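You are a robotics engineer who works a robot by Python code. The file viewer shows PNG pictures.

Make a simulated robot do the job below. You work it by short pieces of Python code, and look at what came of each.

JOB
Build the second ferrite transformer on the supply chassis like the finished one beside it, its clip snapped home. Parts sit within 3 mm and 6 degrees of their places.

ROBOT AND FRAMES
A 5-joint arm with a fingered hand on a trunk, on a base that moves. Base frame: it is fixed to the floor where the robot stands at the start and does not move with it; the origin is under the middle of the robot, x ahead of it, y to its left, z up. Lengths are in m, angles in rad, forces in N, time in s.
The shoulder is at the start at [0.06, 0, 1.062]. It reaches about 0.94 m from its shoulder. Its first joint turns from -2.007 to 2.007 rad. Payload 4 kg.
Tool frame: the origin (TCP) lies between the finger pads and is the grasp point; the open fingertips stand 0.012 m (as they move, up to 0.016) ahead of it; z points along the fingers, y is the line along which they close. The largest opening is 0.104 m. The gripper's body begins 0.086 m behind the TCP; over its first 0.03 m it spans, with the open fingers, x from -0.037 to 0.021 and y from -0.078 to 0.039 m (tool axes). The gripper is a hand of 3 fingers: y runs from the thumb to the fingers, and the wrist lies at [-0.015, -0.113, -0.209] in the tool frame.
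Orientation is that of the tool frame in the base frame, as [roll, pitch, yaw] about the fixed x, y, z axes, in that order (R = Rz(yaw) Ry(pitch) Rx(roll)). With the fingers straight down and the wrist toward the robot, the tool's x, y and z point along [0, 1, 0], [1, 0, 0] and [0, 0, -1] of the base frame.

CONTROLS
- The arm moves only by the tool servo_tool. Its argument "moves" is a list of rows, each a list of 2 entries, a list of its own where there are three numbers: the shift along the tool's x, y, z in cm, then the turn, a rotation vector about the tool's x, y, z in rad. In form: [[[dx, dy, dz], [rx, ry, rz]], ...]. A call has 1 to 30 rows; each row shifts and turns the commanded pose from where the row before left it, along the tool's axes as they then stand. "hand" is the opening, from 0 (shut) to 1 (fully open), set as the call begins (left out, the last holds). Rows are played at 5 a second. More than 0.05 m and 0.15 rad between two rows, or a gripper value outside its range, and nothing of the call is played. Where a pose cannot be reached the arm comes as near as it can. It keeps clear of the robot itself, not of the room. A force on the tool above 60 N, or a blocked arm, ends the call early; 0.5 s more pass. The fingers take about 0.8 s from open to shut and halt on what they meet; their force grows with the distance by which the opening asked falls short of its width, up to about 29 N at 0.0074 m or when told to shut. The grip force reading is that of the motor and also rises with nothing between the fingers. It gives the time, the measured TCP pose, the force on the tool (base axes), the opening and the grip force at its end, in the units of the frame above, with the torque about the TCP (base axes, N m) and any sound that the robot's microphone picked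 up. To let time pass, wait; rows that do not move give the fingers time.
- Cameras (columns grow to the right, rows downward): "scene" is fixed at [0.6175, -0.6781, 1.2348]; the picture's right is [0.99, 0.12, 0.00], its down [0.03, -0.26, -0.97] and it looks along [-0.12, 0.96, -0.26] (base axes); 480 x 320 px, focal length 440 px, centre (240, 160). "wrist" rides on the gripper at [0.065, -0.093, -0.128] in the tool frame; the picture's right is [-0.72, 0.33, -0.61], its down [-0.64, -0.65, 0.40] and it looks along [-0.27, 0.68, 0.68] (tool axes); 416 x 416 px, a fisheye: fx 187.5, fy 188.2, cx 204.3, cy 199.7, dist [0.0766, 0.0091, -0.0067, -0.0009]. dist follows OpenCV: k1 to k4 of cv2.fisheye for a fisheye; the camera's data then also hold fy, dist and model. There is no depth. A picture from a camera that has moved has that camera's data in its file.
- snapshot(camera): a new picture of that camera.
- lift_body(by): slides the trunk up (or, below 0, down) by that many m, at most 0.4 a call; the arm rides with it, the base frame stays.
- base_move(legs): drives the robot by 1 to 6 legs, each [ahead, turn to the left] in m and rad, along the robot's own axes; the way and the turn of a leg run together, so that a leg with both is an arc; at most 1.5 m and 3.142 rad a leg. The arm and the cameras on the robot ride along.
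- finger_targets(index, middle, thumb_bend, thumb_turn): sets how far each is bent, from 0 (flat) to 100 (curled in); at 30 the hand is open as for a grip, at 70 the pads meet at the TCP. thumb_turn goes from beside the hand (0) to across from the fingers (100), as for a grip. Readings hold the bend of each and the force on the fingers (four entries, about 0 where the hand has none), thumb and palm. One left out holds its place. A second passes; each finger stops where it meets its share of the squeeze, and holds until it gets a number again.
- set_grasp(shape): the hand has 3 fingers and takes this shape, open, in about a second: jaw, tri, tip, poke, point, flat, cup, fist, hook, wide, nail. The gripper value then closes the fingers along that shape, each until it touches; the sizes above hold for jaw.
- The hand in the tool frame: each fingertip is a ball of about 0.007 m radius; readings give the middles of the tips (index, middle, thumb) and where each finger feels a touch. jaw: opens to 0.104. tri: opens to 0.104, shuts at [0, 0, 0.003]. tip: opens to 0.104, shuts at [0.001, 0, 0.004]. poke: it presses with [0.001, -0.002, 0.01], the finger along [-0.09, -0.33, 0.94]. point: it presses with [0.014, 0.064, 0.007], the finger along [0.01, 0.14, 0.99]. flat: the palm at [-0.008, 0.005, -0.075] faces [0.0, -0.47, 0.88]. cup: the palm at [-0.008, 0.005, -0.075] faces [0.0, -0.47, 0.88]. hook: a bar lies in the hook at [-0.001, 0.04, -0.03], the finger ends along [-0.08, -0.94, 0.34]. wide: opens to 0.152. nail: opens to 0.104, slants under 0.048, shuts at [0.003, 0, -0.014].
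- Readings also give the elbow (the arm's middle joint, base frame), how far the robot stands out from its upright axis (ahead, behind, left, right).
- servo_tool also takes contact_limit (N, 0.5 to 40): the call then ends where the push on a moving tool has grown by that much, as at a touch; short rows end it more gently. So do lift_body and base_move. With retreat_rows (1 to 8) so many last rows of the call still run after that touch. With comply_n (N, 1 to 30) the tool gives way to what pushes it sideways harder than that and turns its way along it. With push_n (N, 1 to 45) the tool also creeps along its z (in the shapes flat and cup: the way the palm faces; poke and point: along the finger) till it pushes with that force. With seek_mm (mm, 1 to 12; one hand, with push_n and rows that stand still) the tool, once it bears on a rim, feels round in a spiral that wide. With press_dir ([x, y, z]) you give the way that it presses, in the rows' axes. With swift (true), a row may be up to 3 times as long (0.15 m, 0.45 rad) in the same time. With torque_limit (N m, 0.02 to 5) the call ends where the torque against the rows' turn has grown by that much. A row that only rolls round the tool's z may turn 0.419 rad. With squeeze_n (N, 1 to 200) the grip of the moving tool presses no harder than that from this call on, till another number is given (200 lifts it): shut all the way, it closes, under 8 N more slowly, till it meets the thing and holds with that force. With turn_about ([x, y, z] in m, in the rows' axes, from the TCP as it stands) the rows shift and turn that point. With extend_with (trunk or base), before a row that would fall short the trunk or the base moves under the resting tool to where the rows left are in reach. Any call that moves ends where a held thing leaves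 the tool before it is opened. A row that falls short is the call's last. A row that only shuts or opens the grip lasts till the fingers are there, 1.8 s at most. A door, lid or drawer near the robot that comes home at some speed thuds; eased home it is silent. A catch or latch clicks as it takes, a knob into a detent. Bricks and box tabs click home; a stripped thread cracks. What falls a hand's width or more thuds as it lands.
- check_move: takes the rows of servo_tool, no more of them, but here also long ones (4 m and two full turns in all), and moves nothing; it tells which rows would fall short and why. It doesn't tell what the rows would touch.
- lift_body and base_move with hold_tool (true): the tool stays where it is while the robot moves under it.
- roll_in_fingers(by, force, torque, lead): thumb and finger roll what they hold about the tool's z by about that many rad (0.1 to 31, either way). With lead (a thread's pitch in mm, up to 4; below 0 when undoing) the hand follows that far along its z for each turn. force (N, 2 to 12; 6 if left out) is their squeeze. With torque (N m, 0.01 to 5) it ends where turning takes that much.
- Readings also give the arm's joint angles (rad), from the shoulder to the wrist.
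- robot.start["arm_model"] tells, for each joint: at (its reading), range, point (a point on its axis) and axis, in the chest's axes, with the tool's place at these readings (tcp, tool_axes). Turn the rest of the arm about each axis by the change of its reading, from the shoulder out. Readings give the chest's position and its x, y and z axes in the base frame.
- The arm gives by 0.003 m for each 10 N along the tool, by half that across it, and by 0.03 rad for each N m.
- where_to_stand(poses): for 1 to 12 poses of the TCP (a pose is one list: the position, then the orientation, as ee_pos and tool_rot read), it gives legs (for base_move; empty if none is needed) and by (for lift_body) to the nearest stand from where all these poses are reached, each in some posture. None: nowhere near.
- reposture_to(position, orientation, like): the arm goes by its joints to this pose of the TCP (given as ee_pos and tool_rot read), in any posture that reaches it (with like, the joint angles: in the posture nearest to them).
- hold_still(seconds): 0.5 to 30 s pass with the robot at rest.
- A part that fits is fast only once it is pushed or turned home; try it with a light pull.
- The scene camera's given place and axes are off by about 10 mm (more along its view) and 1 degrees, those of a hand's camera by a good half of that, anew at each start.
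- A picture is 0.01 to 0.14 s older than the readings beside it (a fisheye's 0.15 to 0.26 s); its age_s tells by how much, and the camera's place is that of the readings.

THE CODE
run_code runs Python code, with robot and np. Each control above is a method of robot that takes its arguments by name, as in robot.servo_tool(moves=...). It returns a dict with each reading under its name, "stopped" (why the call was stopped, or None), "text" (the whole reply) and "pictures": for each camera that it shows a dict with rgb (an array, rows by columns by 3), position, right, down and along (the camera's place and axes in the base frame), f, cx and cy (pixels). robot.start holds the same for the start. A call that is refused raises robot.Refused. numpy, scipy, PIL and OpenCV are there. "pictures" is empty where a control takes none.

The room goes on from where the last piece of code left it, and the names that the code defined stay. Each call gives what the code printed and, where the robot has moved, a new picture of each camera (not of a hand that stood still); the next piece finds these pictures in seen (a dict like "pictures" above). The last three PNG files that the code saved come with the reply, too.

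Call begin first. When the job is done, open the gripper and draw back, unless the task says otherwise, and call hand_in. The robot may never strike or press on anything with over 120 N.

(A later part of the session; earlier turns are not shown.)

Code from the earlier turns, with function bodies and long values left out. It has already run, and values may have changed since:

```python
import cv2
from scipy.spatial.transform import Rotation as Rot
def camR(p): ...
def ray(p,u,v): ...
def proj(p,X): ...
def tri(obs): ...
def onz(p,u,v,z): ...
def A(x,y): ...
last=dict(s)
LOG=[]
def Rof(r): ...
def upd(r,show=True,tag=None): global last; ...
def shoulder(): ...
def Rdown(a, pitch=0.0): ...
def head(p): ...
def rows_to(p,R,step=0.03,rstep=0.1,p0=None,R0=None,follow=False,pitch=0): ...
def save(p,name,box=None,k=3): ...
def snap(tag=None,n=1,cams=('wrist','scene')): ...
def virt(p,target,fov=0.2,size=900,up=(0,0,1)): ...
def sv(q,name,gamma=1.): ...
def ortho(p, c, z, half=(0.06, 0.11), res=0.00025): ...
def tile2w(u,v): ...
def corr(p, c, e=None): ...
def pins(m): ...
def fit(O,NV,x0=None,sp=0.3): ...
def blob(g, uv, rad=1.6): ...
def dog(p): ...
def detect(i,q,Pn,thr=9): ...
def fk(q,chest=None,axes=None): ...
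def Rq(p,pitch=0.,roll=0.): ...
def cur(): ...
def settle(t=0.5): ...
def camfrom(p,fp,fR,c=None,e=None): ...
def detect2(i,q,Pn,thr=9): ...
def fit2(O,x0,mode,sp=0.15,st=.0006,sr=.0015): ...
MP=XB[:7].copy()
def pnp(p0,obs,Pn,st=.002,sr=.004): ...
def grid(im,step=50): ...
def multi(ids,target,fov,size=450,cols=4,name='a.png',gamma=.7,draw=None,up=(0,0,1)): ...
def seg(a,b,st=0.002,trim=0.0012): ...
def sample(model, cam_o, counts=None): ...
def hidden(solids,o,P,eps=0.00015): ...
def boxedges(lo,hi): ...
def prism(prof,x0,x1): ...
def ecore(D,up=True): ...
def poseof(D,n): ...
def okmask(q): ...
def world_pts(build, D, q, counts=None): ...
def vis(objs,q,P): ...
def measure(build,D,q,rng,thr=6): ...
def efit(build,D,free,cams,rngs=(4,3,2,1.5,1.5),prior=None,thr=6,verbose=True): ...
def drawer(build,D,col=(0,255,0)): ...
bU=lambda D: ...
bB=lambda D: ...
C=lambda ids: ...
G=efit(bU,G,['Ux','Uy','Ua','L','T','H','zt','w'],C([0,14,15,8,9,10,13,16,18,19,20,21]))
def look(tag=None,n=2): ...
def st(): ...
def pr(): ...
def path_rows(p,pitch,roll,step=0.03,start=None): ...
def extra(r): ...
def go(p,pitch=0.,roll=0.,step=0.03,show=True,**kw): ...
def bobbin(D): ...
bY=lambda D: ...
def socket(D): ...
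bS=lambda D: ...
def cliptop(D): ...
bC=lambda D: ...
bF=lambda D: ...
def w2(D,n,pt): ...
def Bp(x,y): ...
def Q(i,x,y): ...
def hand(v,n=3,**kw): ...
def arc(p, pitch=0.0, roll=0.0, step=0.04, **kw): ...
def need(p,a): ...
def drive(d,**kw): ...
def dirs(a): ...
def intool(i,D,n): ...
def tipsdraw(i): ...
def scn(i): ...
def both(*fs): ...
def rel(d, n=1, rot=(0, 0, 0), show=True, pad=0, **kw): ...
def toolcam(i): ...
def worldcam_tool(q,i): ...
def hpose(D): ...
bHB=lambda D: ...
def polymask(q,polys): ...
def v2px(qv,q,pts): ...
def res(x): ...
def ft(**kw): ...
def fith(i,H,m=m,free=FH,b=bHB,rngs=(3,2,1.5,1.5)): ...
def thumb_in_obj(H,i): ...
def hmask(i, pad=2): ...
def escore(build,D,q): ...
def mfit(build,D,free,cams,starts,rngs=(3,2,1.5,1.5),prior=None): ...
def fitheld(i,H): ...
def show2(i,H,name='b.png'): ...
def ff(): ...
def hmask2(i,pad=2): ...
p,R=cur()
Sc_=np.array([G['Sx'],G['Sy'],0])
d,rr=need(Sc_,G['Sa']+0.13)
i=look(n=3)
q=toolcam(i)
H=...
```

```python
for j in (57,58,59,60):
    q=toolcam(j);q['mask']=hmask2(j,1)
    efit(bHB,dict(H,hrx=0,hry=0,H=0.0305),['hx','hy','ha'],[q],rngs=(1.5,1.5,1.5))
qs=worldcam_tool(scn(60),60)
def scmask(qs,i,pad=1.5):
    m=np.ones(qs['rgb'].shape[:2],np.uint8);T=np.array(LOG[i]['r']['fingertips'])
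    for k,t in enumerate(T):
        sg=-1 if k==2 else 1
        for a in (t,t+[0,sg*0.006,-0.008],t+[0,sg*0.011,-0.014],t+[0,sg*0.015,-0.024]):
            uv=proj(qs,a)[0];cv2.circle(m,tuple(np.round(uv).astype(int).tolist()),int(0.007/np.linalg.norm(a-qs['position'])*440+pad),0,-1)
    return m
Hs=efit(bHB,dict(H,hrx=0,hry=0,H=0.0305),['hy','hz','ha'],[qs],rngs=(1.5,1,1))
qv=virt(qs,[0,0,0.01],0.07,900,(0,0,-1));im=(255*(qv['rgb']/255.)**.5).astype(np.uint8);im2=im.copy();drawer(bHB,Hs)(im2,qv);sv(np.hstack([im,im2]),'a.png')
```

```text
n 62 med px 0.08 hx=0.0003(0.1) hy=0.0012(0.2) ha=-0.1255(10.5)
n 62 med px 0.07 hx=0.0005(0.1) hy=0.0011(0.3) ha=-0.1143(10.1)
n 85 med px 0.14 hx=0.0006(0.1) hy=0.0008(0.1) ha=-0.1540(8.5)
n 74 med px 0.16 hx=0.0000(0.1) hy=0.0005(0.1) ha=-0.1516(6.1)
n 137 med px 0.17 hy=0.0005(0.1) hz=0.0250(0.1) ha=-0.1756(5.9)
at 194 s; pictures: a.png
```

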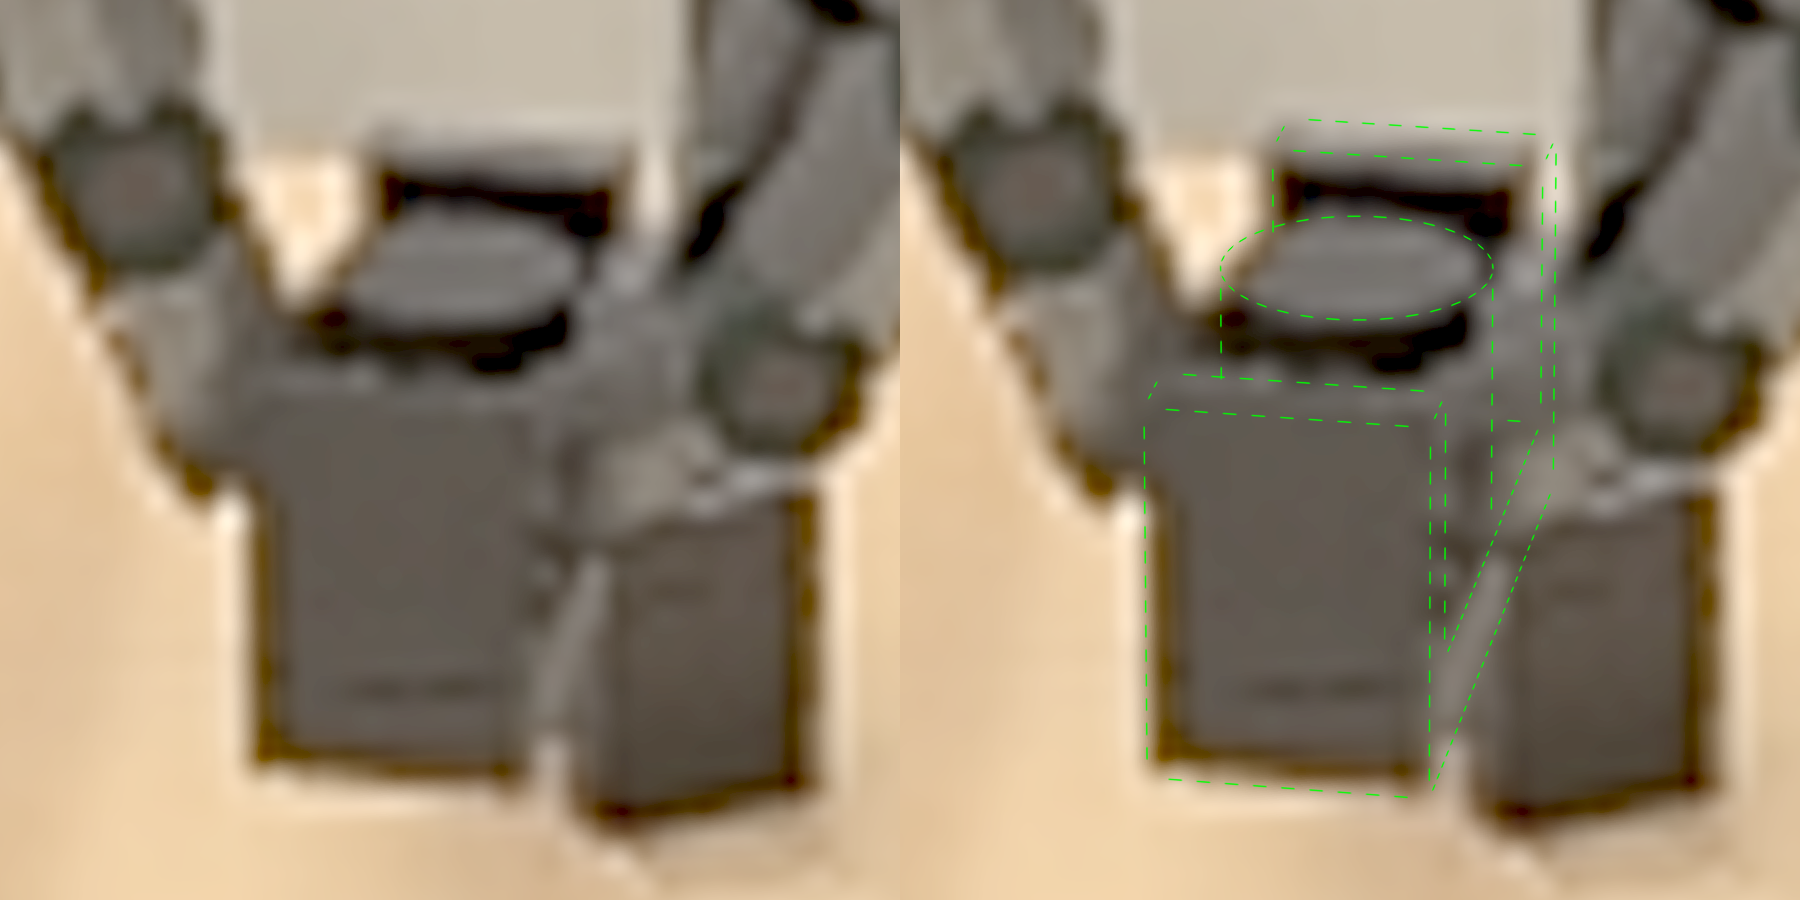

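```python
H.update(ha=-0.158,hrx=0,hry=0,H=0.0305,hx=0.0,hy=0.0005,hz=0.0247);G['H']=0.0305
go([0.62,0.07,0.945],step=0.015)
d,rr=need(Sc_,G['Sa']-H['ha']);print(d,rr)
drive(d);print(head(Sc_),G['Sa']-H['ha'])
go([0.7223,0.1088,0.935],step=0.015,contact_limit=3)
go([0.7223,0.1088,0.912],step=0.008,contact_limit=3)
i=look(n=3);ff()
def socket_in_tool(i,D0=None):
    # refine camera pose on pins and T1 clip top, give pocket pose in the tool frame
    L=LOG[i];q=L['cam'];o,b=detect2(i,q,pins(MP));m=hmask2(i,2)
    o=[t for t in o if m[int(round(t[2][1])),int(round(t[2][0]))]]
    q2,e=pnp(q,o,pins(MP),st=.0015,sr=.002);print('pins',len(o),[t[1] for t in o],'corr',(e*1000).round(1))
    qt=toolcam(i);Rw=camR(q2)@camR(qt).T;pw=q2['position']-Rw@qt['position']
    L['vp'],L['vR'],L['cam2']=pw,Rw,q2
    return pw,Rw
pw,Rw=socket_in_tool(i)
q=toolcam(i);q['mask']=hmask2(i,1)
H1=efit(bHB,H,['hx','hy','ha'],[q],rngs=(1.5,1.5,1.5))
def held_world(H,pw,Rw):
    p,R=hpose(H);return pw+Rw@p,Rot.from_matrix(Rw@R).as_euler('xyz')
print('tool',pw,'core',held_world(H1,pw,Rw),'pocket',Sc_,G['Sa'])
def bW(b,pw,Rw): return lambda D:[(m,pw+Rw@p,Rw@R) for m,p,R in b(D)]
multi([LOG[i]['cam2'],scn(i)],[0.7223,0.115,0.885],0.12,size=800,cols=2,name='a.png',gamma=.6,draw=both(drawer(bW(bHB,pw,Rw),H1),drawer(bS,G,(0,255,255))));
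```

```text
>> touch: [[0.0041, 0.0109, 0.0041], [-0.0065, 0.0074, 0.0049], [-0.0004, -0.0109, 0.0034]]
fk [0.6207 0.0712 0.9452] ee [0.62   0.0721 0.9448] yaw 3.62 z [-0.0035  0.0016] F [1.0, -0.2, -1.2] open 0.0153 g 14.4 stop None
-0.026043563407191883 0.7339688479628551
  >> touch: [[0.0039, 0.0106, 0.0045], [-0.0076, 0.0067, 0.0051], [0.001, -0.0115, 0.0035]]
chest [-0.017, -0.0663, 1.0621] heading 74.76297279602936 [-0.015, -0.07, 1.3] None
fk [0.6151 0.0486 0.9444] ee [0.6137 0.0473 0.9445] yaw 3.66 z [-0.001   0.0019] F [-0.3, 0.6, -1.1] open 0.0153 g 14.4 stop None
0.14013821932761084 0.14150000000000001
  >> touch: [[0.0042, 0.0096, 0.0038], [-0.0067, 0.008, 0.0043], [-0.0011, -0.0106, 0.0034]]
fk [0.7204 0.1092 0.934 ] ee [0.72   0.1095 0.9355] yaw 7.86 z [-0.0041  0.0037] F [0.4, 0.1, -1.1] open 0.0152 g 14.0 stop None
  >> touch: [[0.0045, 0.0102, 0.0038], [-0.0076, 0.0072, 0.0036], [0.0, -0.0113, 0.0028]]
fk [0.7234 0.1061 0.9127] ee [0.723  0.1073 0.9129] yaw 8.36 z [ 0.0051 -0.0047] F [-0.4, -0.7, -1.0] open 0.0152 g 13.7 stop None
snap # 61
  open 0.0152 g 14.5 tips [[0.0068, 0.0139, 0.004], [-0.0112, 0.0113, 0.0023], [-0.0009, -0.0157, 0.0024]] ff [8.8, 5.4, 0.0, 0.0, 12.0, 0.1] touch [[0.0031, 0.0105, 0.0038], [-0.0073, 0.0072, 0.0036], [0.0, -0.0106, 0.0026]] F [-0.5, -0.32, -1.51]
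pins 12 [0, 1, 2, 3, 4, 5, 12, 13, 14, 15, 16, 17] corr [ 1.   0.6 -0.4  1.1 -0.2 -0.1]
n 57 med px 0.13 hx=0.0005(0.2) hy=-0.0001(0.3) ha=-0.1561(15.3)
tool [0.7237 0.1068 0.9114] core (array([0.7236, 0.1072, 0.8867]), array([-0.0038, -0.0035, -0.0103])) pocket [0.7223 0.1088 0.    ] -0.0165
at 203 s; pictures: scene, wrist, a.png
```

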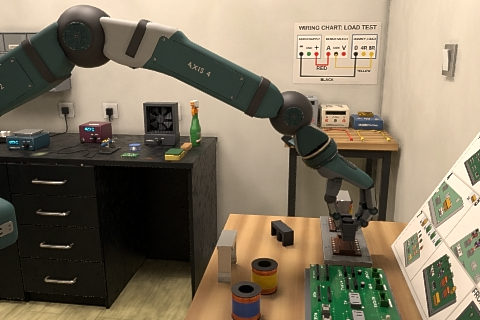

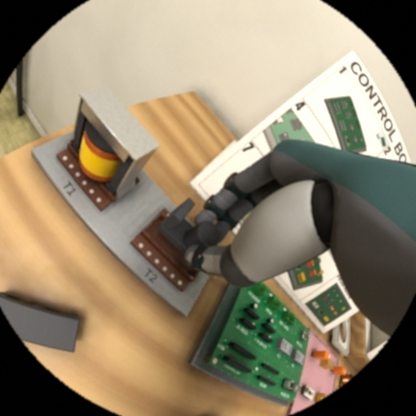

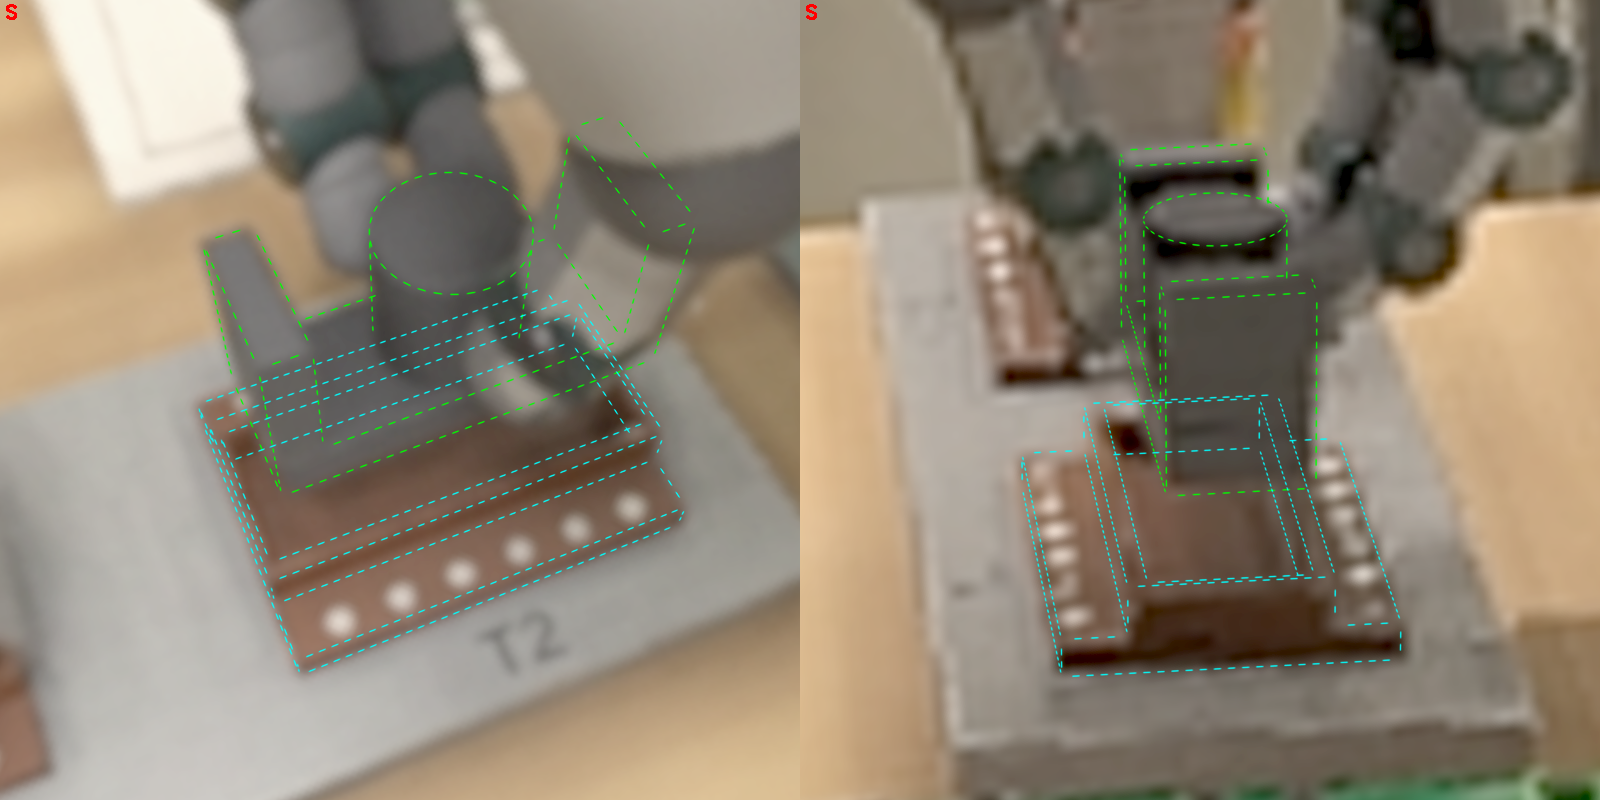

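```python
def relw(dw,n=1,**kw):
    p,R=cur();dw=np.array(dw,float)
    da=head(p+dw)-head(p)
    return rel(R.T@dw,n,rot=R.T@np.array([0,0,da]),**kw)
def check(H,b=bHB,free=('hx','hy','ha'),tz=0.885,mk=None):
    i=look(n=3);ff();pw,Rw=socket_in_tool(i)
    q=toolcam(i);q['mask']=(mk or hmask2)(i,1)
    H1=efit(b,H,list(free),[q],rngs=(1.5,1.5,1.5)) if free else H
    c,e=held_world(H1,pw,Rw);print('tool',pw,'held',c,e,'error mm',((c-Sc_)[:2]*1000).round(1),'yaw err',round(e[2]-G['Sa'],4))
    multi([LOG[i]['cam2'],scn(i)],[0.7223,0.115,tz],0.12,size=800,cols=2,name='a.png',gamma=.6,draw=both(drawer(bW(b,pw,Rw),H1),drawer(bS,G,(0,255,255))))
    return H1,c,e
relw([-0.0013,0.0016,-0.010],3,contact_limit=2.5)
H1,c,e=check(H1)
```

```text
>> touch: [[0.0038, 0.0101, 0.0045], [-0.0062, 0.007, 0.0035], [0.0, -0.011, 0.0029]]
fk [0.7217 0.109  0.9033] ee [0.7217 0.11   0.9026] yaw 8.41 z [ 0.0067 -0.002 ] F [1.0, -0.3, -1.2] open 0.0152 g 14.1 stop None
snap # 62
  open 0.0152 g 13.9 tips [[0.0068, 0.0139, 0.004], [-0.0112, 0.0113, 0.0023], [-0.0009, -0.0157, 0.0024]] ff [8.8, 5.4, 0.0, 0.1, 12.1, 0.0] touch [[0.004, 0.0107, 0.0044], [-0.0076, 0.0068, 0.004], [0.0, -0.0112, 0.0036]] F [0.02, 0.01, -1.15]
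pins 12 [0, 1, 2, 3, 4, 5, 12, 13, 14, 15, 16, 17] corr [ 0.   0.2 -1.7  0.2  0.2  0.8]
n 65 med px 0.09 hx=0.0006(0.2) hy=-0.0001(0.2) ha=-0.1539(13.7)
tool [0.7217 0.1093 0.9017] held [0.7217 0.1098 0.877 ] [-0.0018 -0.0067 -0.0064] error mm [-0.6  1. ] yaw err 0.0101
at 205 s; pictures: scene, wrist, a.png
```

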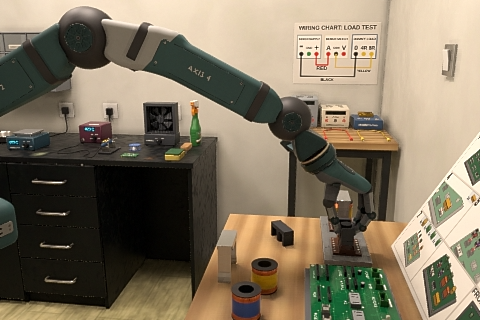

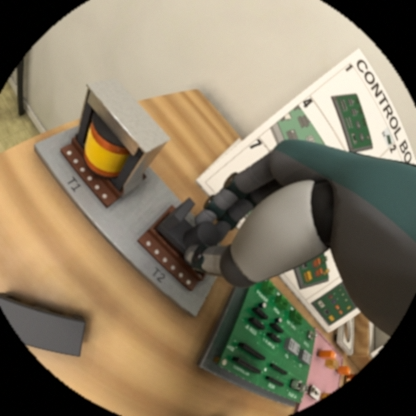

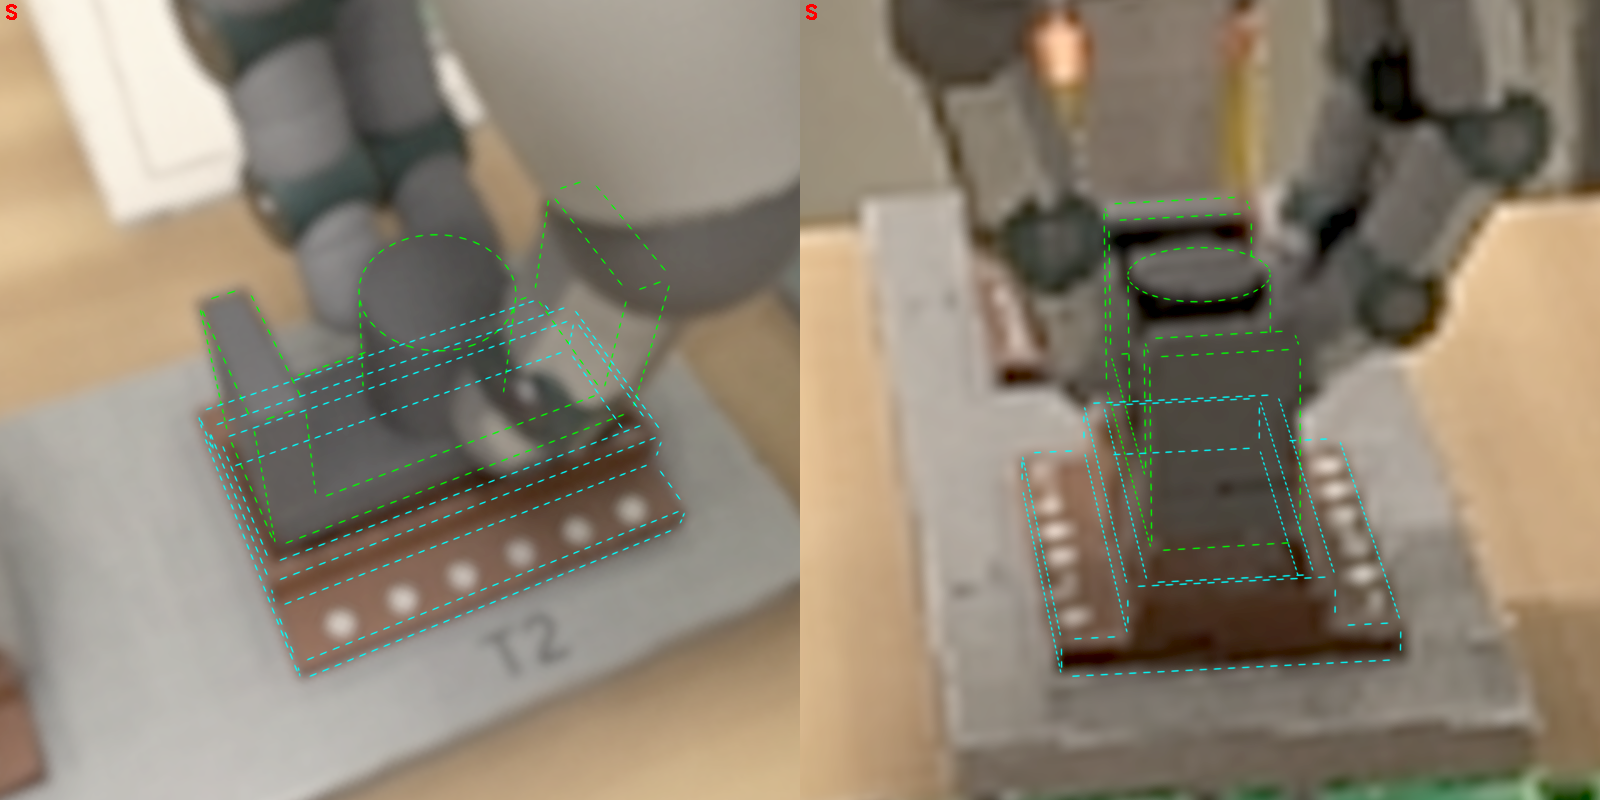

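```python
relw([0.0005,-0.0009,-0.001],1,pad=1)
relw([0,0,-0.007],5,contact_limit=2.5)
H1,c,e=check(H1)
```

```text
>> touch: [[0.0042, 0.0088, 0.0037], [-0.0067, 0.0076, 0.0046], [0.0006, -0.0111, 0.0026]]
fk [0.7221 0.1075 0.9021] ee [0.7233 0.1083 0.9021] yaw 8.38 z [ 0.006  -0.0033] F [0.2, -0.2, -1.4] open 0.0152 g 13.7 stop None
  >> touch: [[0.0035, 0.01, 0.0037], [-0.007, 0.0071, 0.004], [0.0005, -0.0108, 0.0029]]
fk [0.7216 0.1074 0.8935] ee [0.7223 0.1084 0.895 ] yaw 8.38 z [ 0.0029 -0.0037] F [0.4, 0.0, -0.9] open 0.0152 g 13.9 stop None
snap # 63
  open 0.0152 g 14.1 tips [[0.0068, 0.0139, 0.004], [-0.0105, 0.0102, 0.0024], [0.0003, -0.016, 0.0033]] ff [8.8, 4.5, 0.1, 0.0, 11.8, 0.1] touch [[0.0031, 0.0103, 0.0034], [-0.007, 0.0067, 0.0043], [0.0011, -0.0107, 0.0024]] F [0.52, 0.23, -1.37]
pins 13 [0, 1, 2, 3, 4, 5, 7, 12, 13, 14, 15, 16, 17] corr [ 1.1  0.3 -0.1  1.1  0.1  0.8]
n 79 med px 0.14 hx=0.0015(0.2) hy=-0.0004(0.2) ha=-0.2089(13.3)
tool [0.7226 0.1079 0.8934] held [0.7221 0.1093 0.8687] [-0.0024 -0.003  -0.0618] error mm [-0.2  0.5] yaw err -0.0453
at 207 s; pictures: scene, wrist, a.png
```

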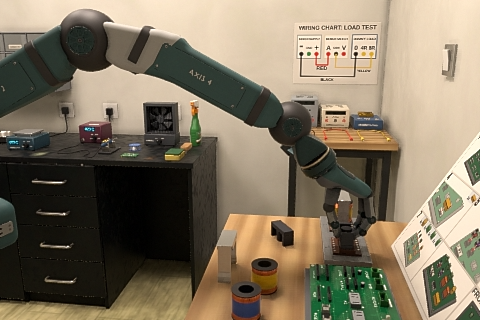

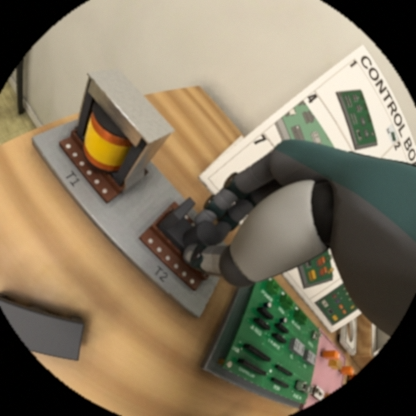

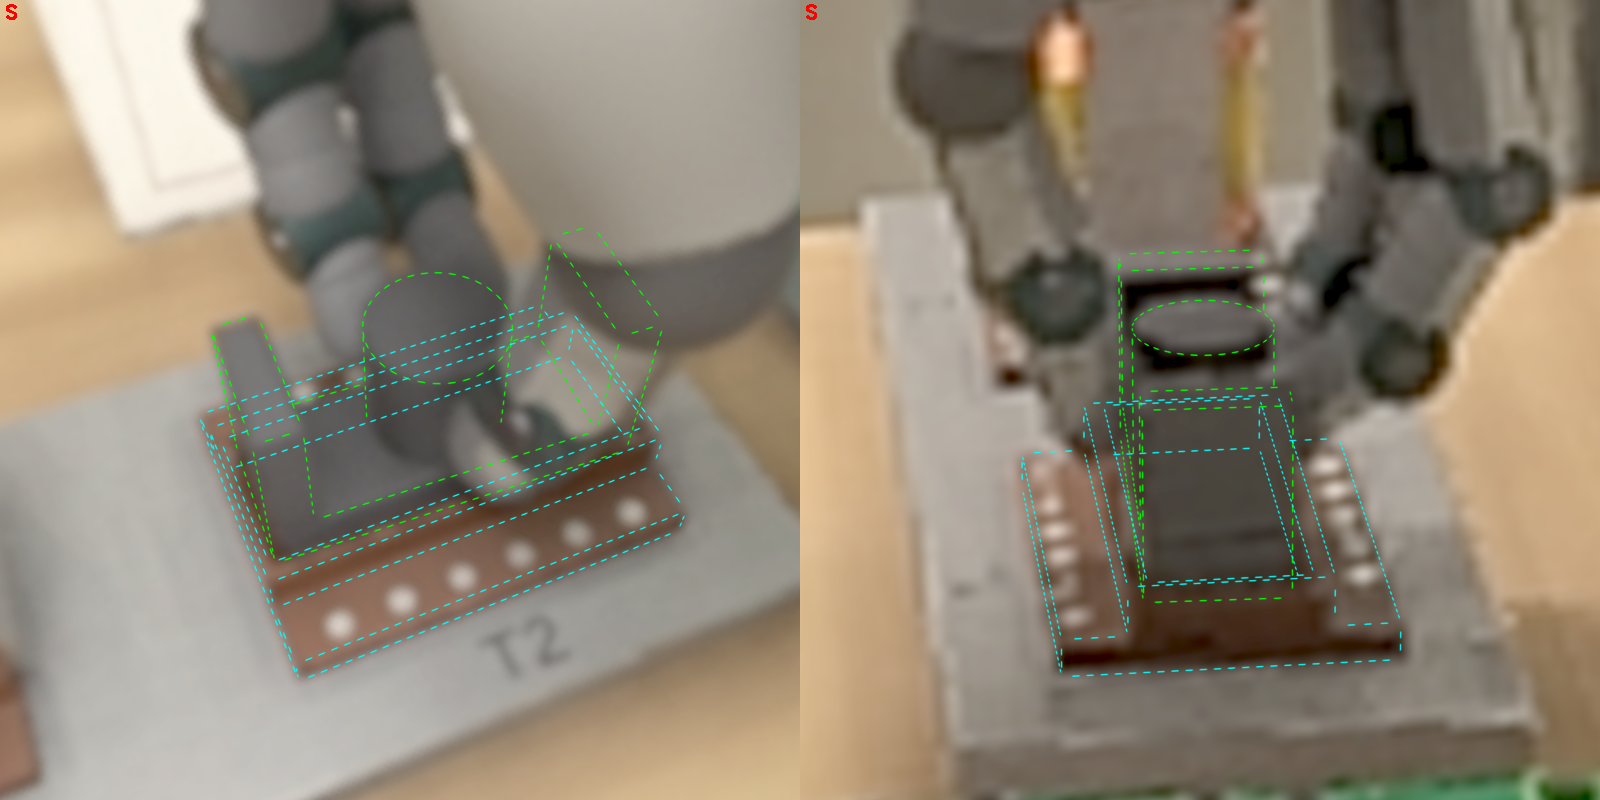

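```python
relw([0,0,-0.0055],5,contact_limit=2.5,pad=1)
i=look(n=3);ff();pw,Rw=socket_in_tool(i);print(pw)
```

```text
>> touch: [[0.0042, 0.0097, 0.0042], [-0.0068, 0.0071, 0.0038], [0.0011, -0.0114, 0.0032]]
  >> stopped in row 3: the force on the tool changed by as much as was asked; the commanded pose now lies on the row's line, as far along as the tool got
fk [0.7219 0.1075 0.8937] ee [0.7223 0.1087 0.8945] yaw 8.38 z [ 0.004  -0.0037] F [-0.8, 1.2, -1.1] open 0.0153 g 14.0 stop stopped in row 3: the force on the tool changed by as much as was asked; the commanded pose now lies on the row's line, as far along as the tool got
snap # 64
  open 0.0153 g 13.3 tips [[0.0068, 0.0139, 0.004], [-0.0105, 0.0102, 0.0024], [0.0, -0.0168, 0.0027]] ff [9.4, 4.8, 0.1, 0.0, 11.5, 0.0] touch [[0.0037, 0.01, 0.0038], [-0.0061, 0.0068, 0.0037], [-0.0003, -0.0111, 0.0038]] F [0.47, 1.45, -0.79]
pins 12 [0, 1, 2, 4, 5, 7, 12, 13, 14, 15, 16, 17] corr [ 0.7  0.3 -1.4  0.8  0.2  0.4]
[0.7224 0.1081 0.8929]
at 209 s; pictures: scene, wrist
```

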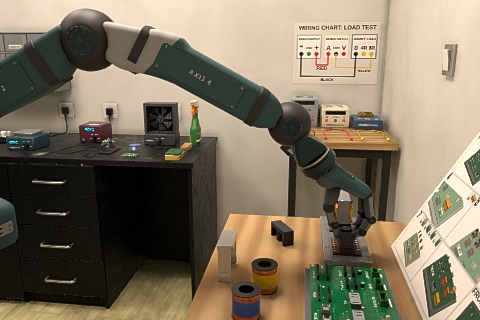

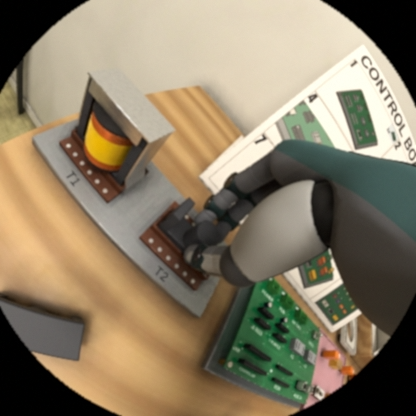

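```python
relw([0,0.0007,-0.0015],1,pad=2);ff()
relw([0,0,-0.0015],1,pad=2);ff()
if last['mean force'][2]<1.0: relw([0,0,-0.0015],1,pad=2);ff()
i=look(n=3);ff();pw,Rw=socket_in_tool(i);print(pw)
```

```text
>> mean force: [0.36, 2.43, 0.38]
  >> touch: [[0.0041, 0.0103, 0.0041], [-0.0066, 0.007, 0.0054], [0.0003, -0.0113, 0.003]]
fk [0.722  0.1077 0.8934] ee [0.7226 0.1081 0.8937] yaw 8.39 z [ 0.0061 -0.0035] F [0.5, 2.9, -0.1] open 0.0153 g 14.1 stop None
  open 0.0153 g 14.1 tips [[0.0068, 0.0139, 0.004], [-0.0105, 0.0102, 0.0024], [0.0, -0.0168, 0.0027]] ff [9.3, 5.1, 0.0, 0.0, 12.1, 0.0] touch [[0.0041, 0.0103, 0.0041], [-0.0066, 0.007, 0.0054], [0.0003, -0.0113, 0.003]] F [0.36, 2.43, 0.38]
  >> mean force: [-0.25, 4.78, 1.78]
  >> touch: [[0.0041, 0.0091, 0.0043], [-0.0064, 0.0071, 0.0043], [0.0009, -0.0113, 0.0035]]
fk [0.7223 0.1081 0.8931] ee [0.7228 0.108  0.892 ] yaw 8.40 z [ 0.0073 -0.0036] F [-0.4, 5.2, 2.5] open 0.0153 g 13.3 stop None
  open 0.0153 g 13.3 tips [[0.0068, 0.0139, 0.004], [-0.0105, 0.0102, 0.0024], [0.0, -0.0168, 0.0027]] ff [9.6, 4.9, 0.1, 0.1, 12.4, 0.0] touch [[0.0041, 0.0091, 0.0043], [-0.0064, 0.0071, 0.0043], [0.0009, -0.0113, 0.0035]] F [-0.25, 4.78, 1.78]
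snap # 65
  open 0.0154 g 13.7 tips [[0.0068, 0.0139, 0.004], [-0.0105, 0.0102, 0.0024], [0.0, -0.0168, 0.0027]] ff [9.7, 3.5, 0.1, 0.0, 12.1, 0.0] touch [[0.0039, 0.0103, 0.0038], [-0.0069, 0.0059, 0.0051], [0.0001, -0.0103, 0.0026]] F [-0.36, 4.44, 1.89]
pins 12 [0, 1, 2, 3, 4, 5, 12, 13, 14, 15, 16, 17] corr [ 0.2  0.2 -1.7  1.2  0.1  1.3]
[0.7226 0.1085 0.8913]
at 211 s; pictures: scene, wrist
```

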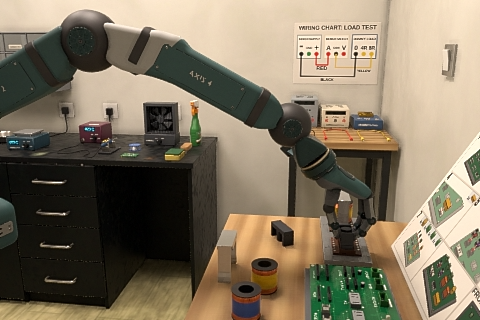

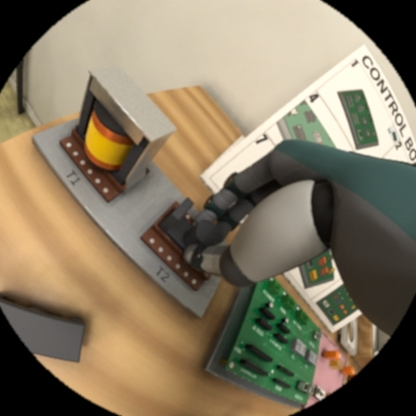

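```python
relw([0,0.001,0],1,pad=3);ff()
f=last['mean force']
if f[1]>1.5: relw([0,0.0006,0],1,pad=3);ff()
if last['mean force'][2]<1.0: relw([0,0,-0.001],1,pad=3);ff()
i=look(n=3);ff();pw,Rw=socket_in_tool(i);print(pw)
```

```text
>> mean force: [-0.42, 3.52, 1.92]
  >> touch: [[0.004, 0.0099, 0.0039], [-0.0074, 0.0066, 0.0042], [0.0004, -0.0107, 0.0029]]
fk [0.722  0.1091 0.893 ] ee [0.7227 0.1083 0.8919] yaw 8.40 z [ 0.0062 -0.0024] F [-0.6, 3.7, 2.1] open 0.0154 g 13.7 stop None
  open 0.0154 g 13.7 tips [[0.0068, 0.0139, 0.004], [-0.0105, 0.0102, 0.0024], [0.0, -0.0168, 0.0027]] ff [9.3, 4.0, 0.0, 0.0, 12.2, 0.0] touch [[0.004, 0.0099, 0.0039], [-0.0074, 0.0066, 0.0042], [0.0004, -0.0107, 0.0029]] F [-0.42, 3.52, 1.92]
  >> mean force: [1.31, 2.76, 1.81]
  >> touch: [[0.004, 0.0114, 0.0041], [-0.0078, 0.0075, 0.0037], [0.0, -0.0111, 0.0021]]
fk [0.7214 0.1091 0.8924] ee [0.7223 0.1085 0.8919] yaw 8.41 z [ 0.006  -0.0023] F [0.8, 3.6, 1.5] open 0.0154 g 14.2 stop None
  open 0.0154 g 14.2 tips [[0.0068, 0.0139, 0.004], [-0.0105, 0.0102, 0.0024], [0.0, -0.0168, 0.0027]] ff [9.7, 4.5, 0.0, 0.1, 11.3, 0.0] touch [[0.004, 0.0114, 0.0041], [-0.0078, 0.0075, 0.0037], [0.0, -0.0111, 0.0021]] F [1.31, 2.76, 1.81]
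snap # 66
  open 0.0154 g 14.5 tips [[0.0068, 0.0139, 0.004], [-0.0105, 0.0102, 0.0024], [0.0, -0.0168, 0.0027]] ff [9.7, 4.6, 0.0, 0.0, 11.4, 0.0] touch [[0.0038, 0.0114, 0.0045], [-0.0066, 0.0071, 0.0049], [0.0007, -0.0109, 0.0031]] F [1.27, 2.74, 1.66]
pins 12 [0, 1, 2, 3, 4, 5, 7, 12, 13, 15, 16, 17] corr [ 0.7 -0.1 -1.3  0.7 -0.1  0.2]
[0.7221 0.1091 0.8911]
at 213 s; pictures: scene, wrist
```

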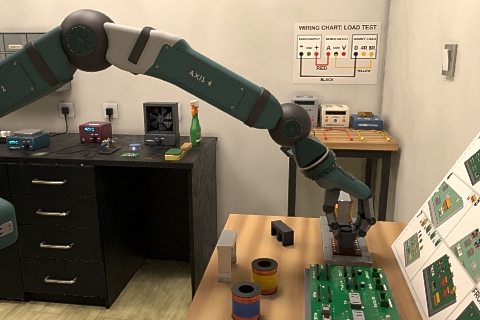

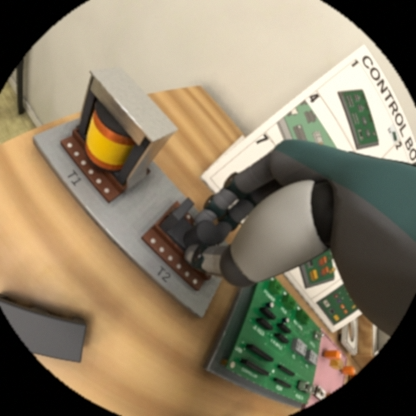

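```python
hand(0.28,3);hand(0.42,3)
rel([0,0,-0.04],4,contact_limit=4)
ids=[]
for p,pt in [([0.70,0.06,0.95],0.0),([0.715,0.05,0.95],0.35),([0.72,0.06,0.98],-0.25)]:
    go(p,pt);i=look(n=3);socket_in_tool(i);ids.append(i)
bL=lambda D:[(ecore(D,True),*poseof(D,'L')),(([],socket(D)[1]) if False else ([seg([0,0,0],[0,0,0.003])],socket(D)[1]),*poseof(D,'S'))]
GL=dict(G,Lx=0.7223,Ly=0.1088,Lz=0.8655,La=-0.0165,Lrx=0,Lry=0)
GL=efit(bL,GL,['Lx','Ly','Lz','La','Lrx','Lry'],[LOG[i]['cam2'] for i in ids],rngs=(2,1.5,1.5))
multi([LOG[i]['cam2'] for i in ids]+[scn(ids[-1])],[0.7223,0.1088,0.88],0.10,size=700,cols=2,name='a.png',gamma=.6,draw=drawer(bL,GL));
```

```text
>> mean force: [-0.04, 0.24, -0.68]
open 0.0287 g 0.2 tips [[0.0064, 0.0216, 0.0033], [-0.011, 0.0214, 0.004], [0.0002, -0.0224, 0.0023]] bend [59.0, 59.0, 59.0, 100.0] ff [0.0, 0.1, 0.0, 0.0, 0.0, 0.1] F [0.5, -0.7, -0.9]
  >> mean force: [-0.14, 0.1, -0.24]
open 0.0428 g 0.0 tips [[0.0059, 0.0291, 0.0036], [-0.0115, 0.0286, 0.0048], [-0.0004, -0.0287, 0.0025]] bend [54.0, 53.0, 54.0, 100.0] ff [0.0, 0.0, 0.0, 0.1, 0.1, 0.0] F [-0.4, 0.4, -0.8]
fk [0.7205 0.1096 0.9295] ee [0.7206 0.1105 0.9304] yaw 8.37 z [ 0.0038 -0.0012] F [-0.6, -0.1, -0.4] open 0.0428 g 0.1 stop None
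fk [0.6994 0.0625 0.9504] ee [0.7014 0.0634 0.9521] yaw 4.59 z [-0.0013  0.0013] F [0.4, 0.2, -0.4] open 0.0428 g 0.1 stop None
snap # 67
pins 16 [0, 1, 2, 3, 4, 5, 6, 10, 11, 12, 13, 14, 15, 16, 17, 20] corr [ 0.9  1.  -0.2 -1.2  0.8  0.6]
fk [0.7147 0.0493 0.9502] ee [0.7153 0.0508 0.951 ] yaw 3.54 z [0.3418 0.0212] F [-0.2, -0.3, -0.5] open 0.0428 g 0.0 stop None
snap # 68
pins 13 [0, 1, 2, 3, 4, 5, 6, 10, 12, 13, 15, 16, 17] corr [ 0.9  0.4 -0.9 -0.2 -0.3  0. ]
fk [0.7208 0.0589 0.9797] ee [0.7221 0.0601 0.9824] yaw 4.52 z [-0.2478 -0.0215] F [0.1, 0.2, 0.2] open 0.0428 g 0.1 stop None
snap # 69
pins 18 [0, 1, 2, 3, 4, 5, 6, 7, 8, 9, 10, 11, 12, 13, 14, 15, 16, 17] corr [ 0.6  0.6 -0.6 -0.4 -0.6 -0.5]
n 410 med px 0.19 Lx=0.7192(0.3) Ly=0.1079(0.2) Lz=0.8663(0.2) La=-0.0125(5.4) Lrx=-0.0388(7.9) Lry=0.0781(11.8)
at 223 s; pictures: scene, wrist, a.png
```

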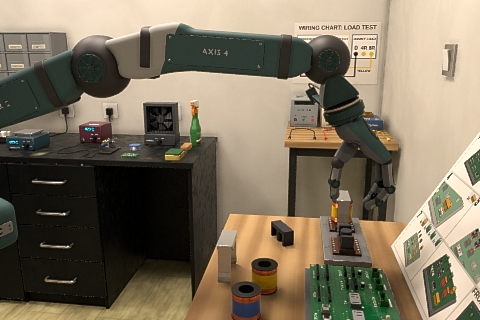

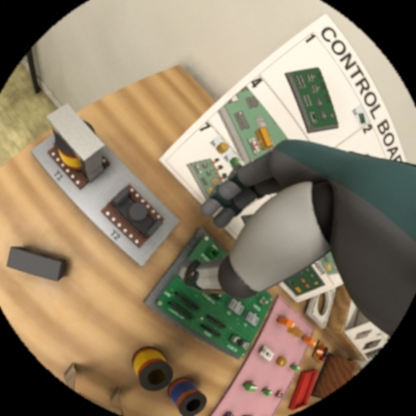

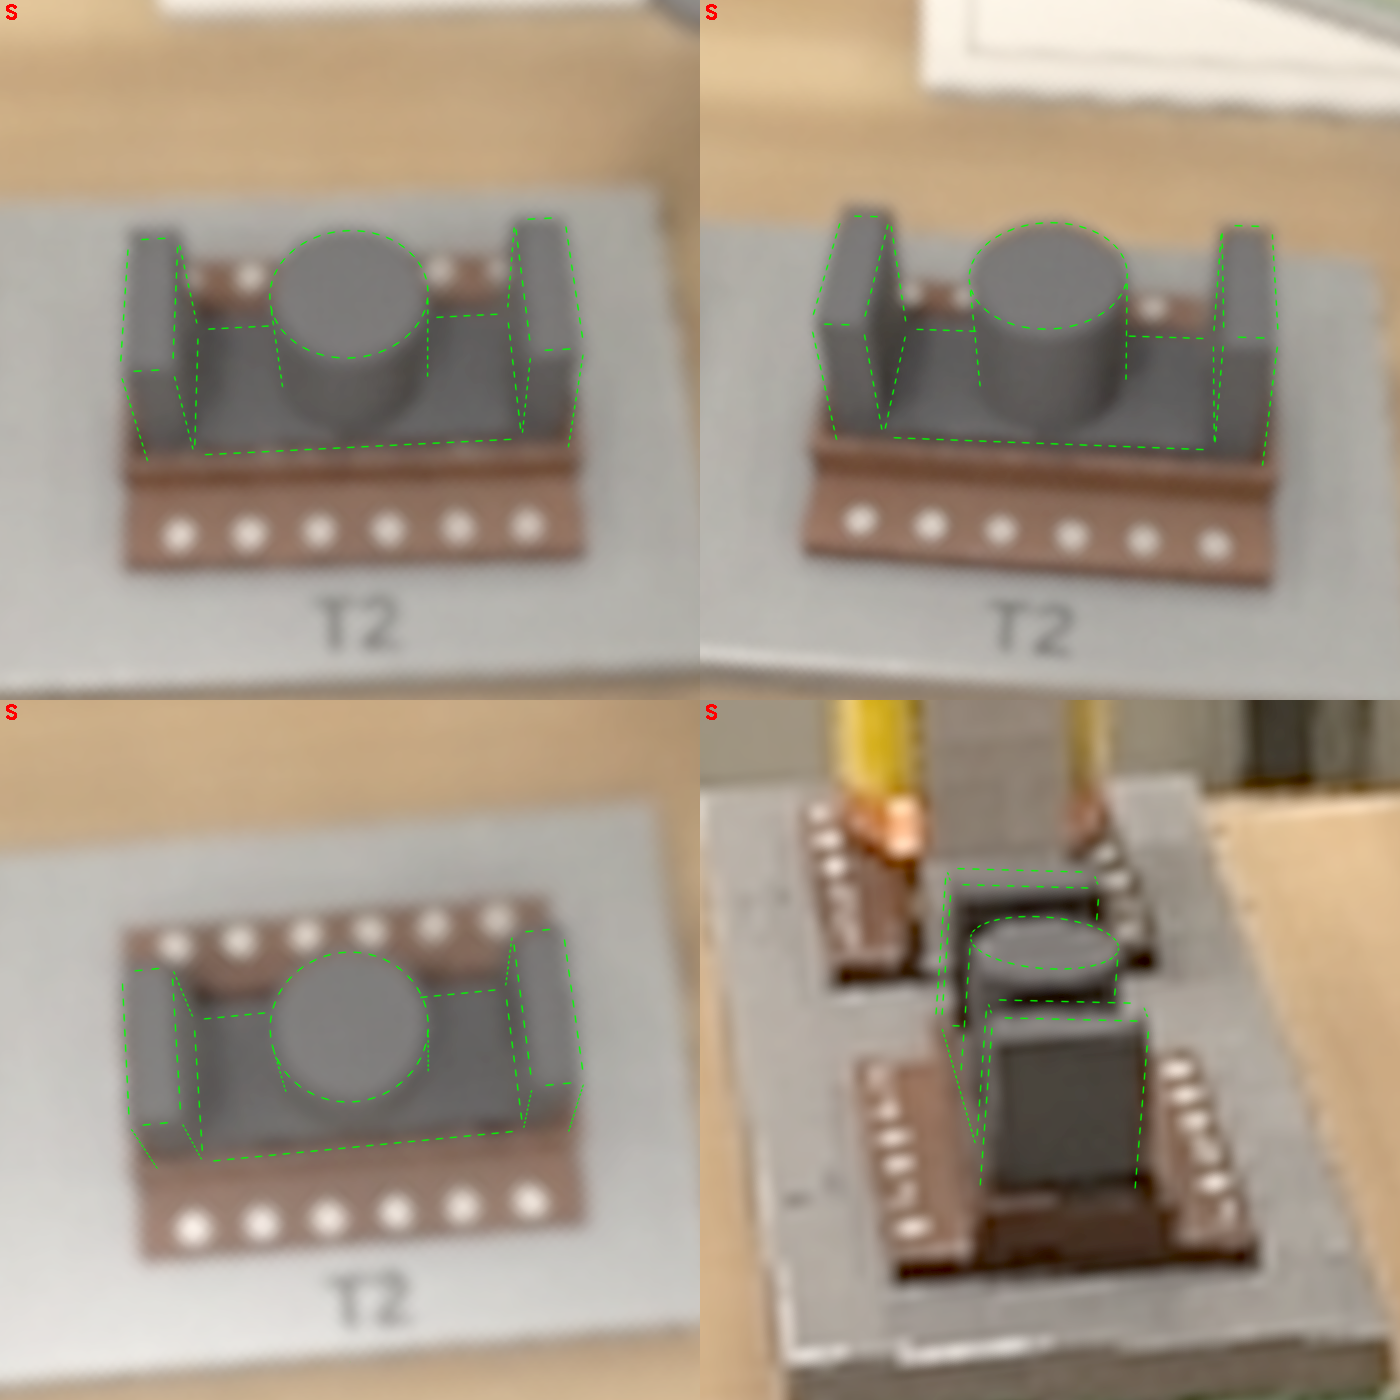

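```python
def ecore_top(D):
    E,So=ecore(D,True);Hh=D['H']
    E=[e for e in E if e[0]=='c' or (e[0]=='s' and min(e[1][2],e[2][2])>Hh-1e-6)]
    return E,So
bL2=lambda D:[(ecore_top(D),*poseof(D,'L'))]
cams=[LOG[i]['cam2'] for i in ids]
G0=dict(G,Lx=0.7223,Ly=0.1088,Lz=0.8655,La=-0.0165,Lrx=0,Lry=0)
GL=efit(bL2,G0,['Lx','Ly','Lz','La','Lrx','r','w','T','L'],cams,rngs=(2,1.5,1.5),thr=4)
GB2=efit(lambda D:[(ecore_top(D),*poseof(D,'B'))],dict(G,Bz=0.848,Brx=0),['Bx','By','Bz','Ba','Brx','r','w','T','L'],C([5,6,7,8,9,10,11,12,16,17,18,19,21]),rngs=(2,1.5,1.5),thr=4)
multi(cams+[scn(ids[-1])],[0.7223,0.1088,0.88],0.10,size=700,cols=2,name='a.png',gamma=.6,draw=drawer(bL,GL));
```

```text
n 244 med px 0.13 Lx=0.7231(0.3) Ly=0.1085(0.3) Lz=0.8639(0.4) La=-0.0193(7.8) Lrx=-0.0139(11.3) r=0.0106(0.1) w=0.0077(0.2) T=0.0227(0.4) L=0.0607(0.2)
n 923 med px 0.12 Bx=0.8385(0.1) By=0.1945(0.1) Bz=0.8471(0.1) Ba=-0.3912(4.4) Brx=-0.0025(4.2) r=0.0106(0.1) w=0.0073(0.1) T=0.0230(0.2) L=0.0604(0.2)
at 223 s; pictures: a.png
```

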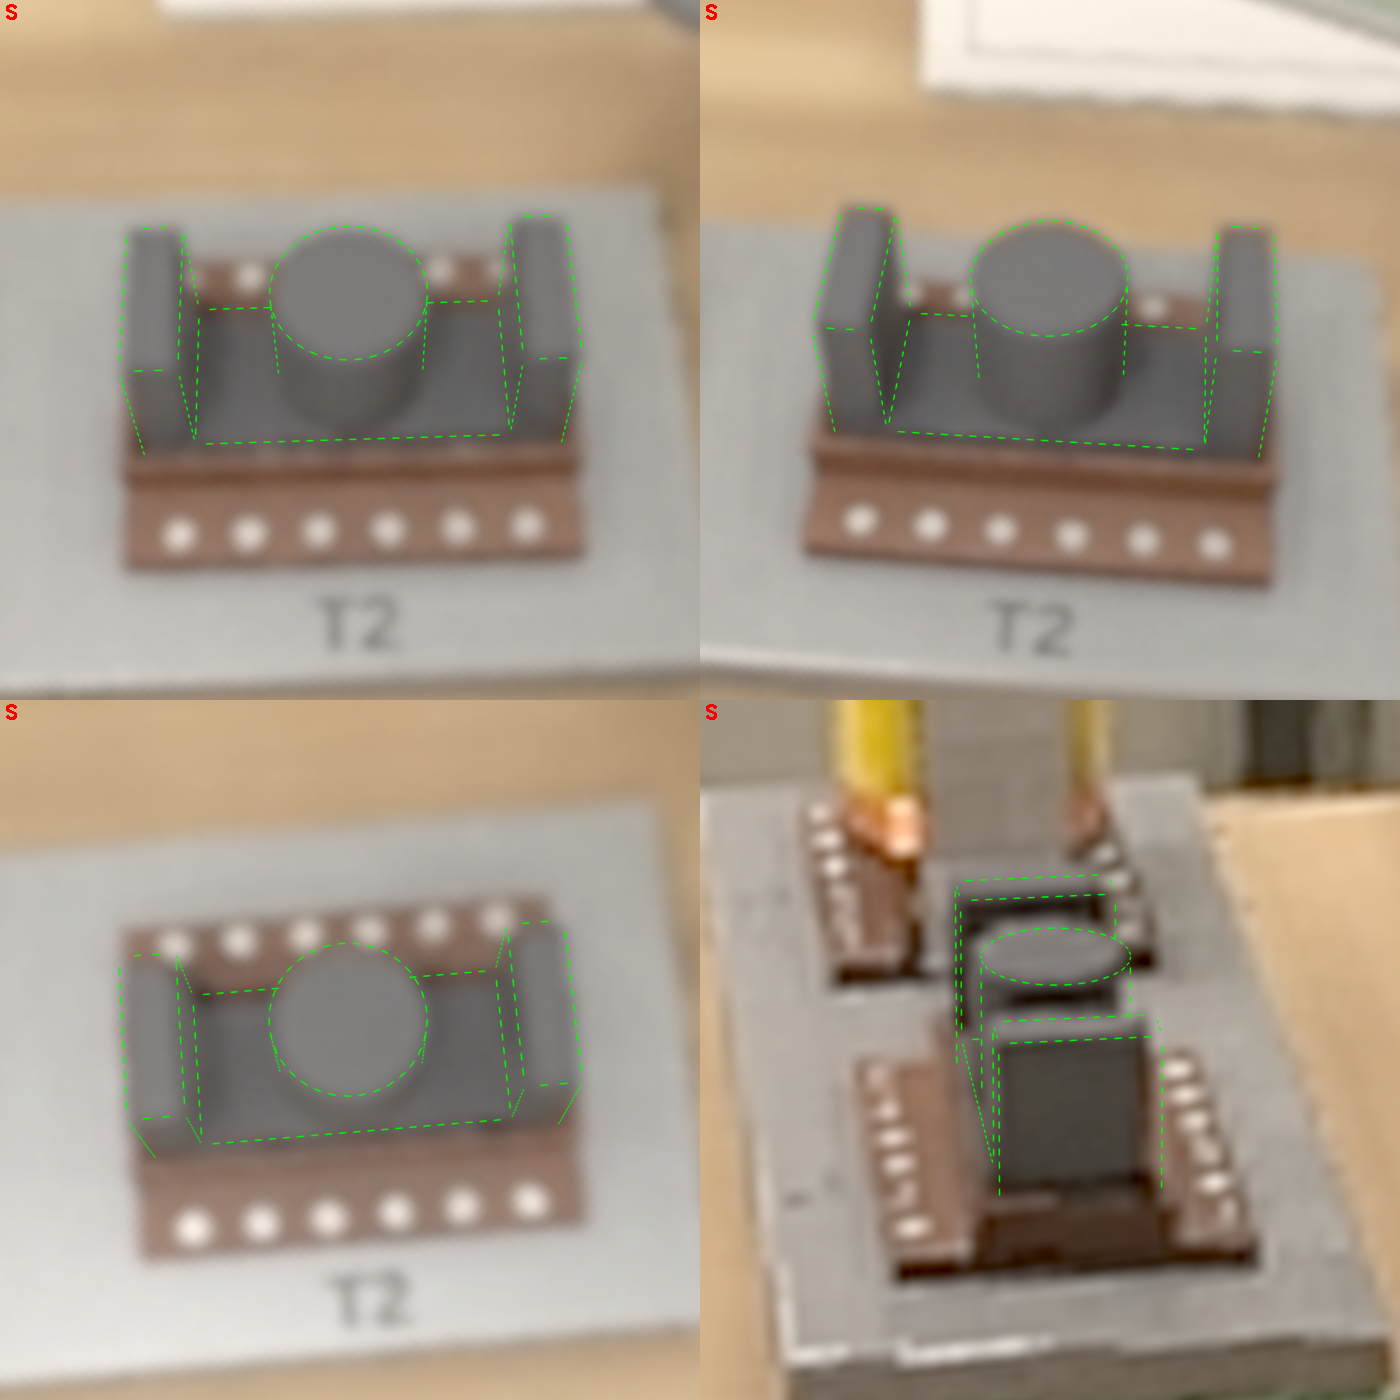

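```python
go([0.68,0.04,0.975],0)
hand(0.54,3)
go([0.578,-0.032,0.965],0,step=0.025)
go([0.578,-0.032,0.918],0,step=0.012,contact_limit=4)
i=look(n=3)
def hmask3(i,pad=1): return hmask2(i,pad)
q=toolcam(i);q['mask']=hmask2(i,1)
bHY=lambda D:[(bobbin(D),*hpose(D))]
o,Ro=intool(i,G,'Y');HY=dict(G,hx=o[0],hy=o[1],hz=o[2],hrx=0,hry=0,ha=0);print(o)
HY=efit(bHY,HY,['hx','hy'],[q],rngs=(3,2,1.5,1.5))
multi([toolcam(i),worldcam_tool(scn(i),i)],[0,0,0.03],0.13,size=700,cols=2,name='b.png',up=(0,0,-1),gamma=.6,draw=drawer(bHY,HY));
```

```text
fk [0.6811 0.039  0.9747] ee [0.6815 0.0408 0.9758] yaw 2.85 z [0.0013 0.0001] F [0.1, 0.7, 0.2] open 0.0428 g 0.1 stop None
  >> mean force: [0.0, -0.08, 0.01]
open 0.0549 g 0.0 tips [[0.0067, 0.0351, 0.0043], [-0.0115, 0.0342, 0.0043], [0.0005, -0.0366, 0.0025]] bend [49.0, 49.0, 49.0, 100.0] ff [0.2, 0.0, 0.0, 0.1, 0.0, 0.1] F [-0.9, 0.4, 0.0]
fk [ 0.5768 -0.0297  0.9641] ee [ 0.5776 -0.0302  0.964 ] yaw -3.68 z [0.0038 0.0027] F [0.5, -0.1, 0.1] open 0.0553 g 0.0 stop None
fk [ 0.5771 -0.0341  0.9185] ee [ 0.5769 -0.0323  0.9181] yaw -3.85 z [-0.0075  0.0005] F [-1.2, -0.3, -0.1] open 0.0553 g 0.1 stop None
snap # 70
[0.0025 0.0006 0.0708]
n 121 med px 0.11 hx=0.0013(0.1) hy=0.0012(0.1)
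at 230 s; pictures: scene, wrist, b.png
```

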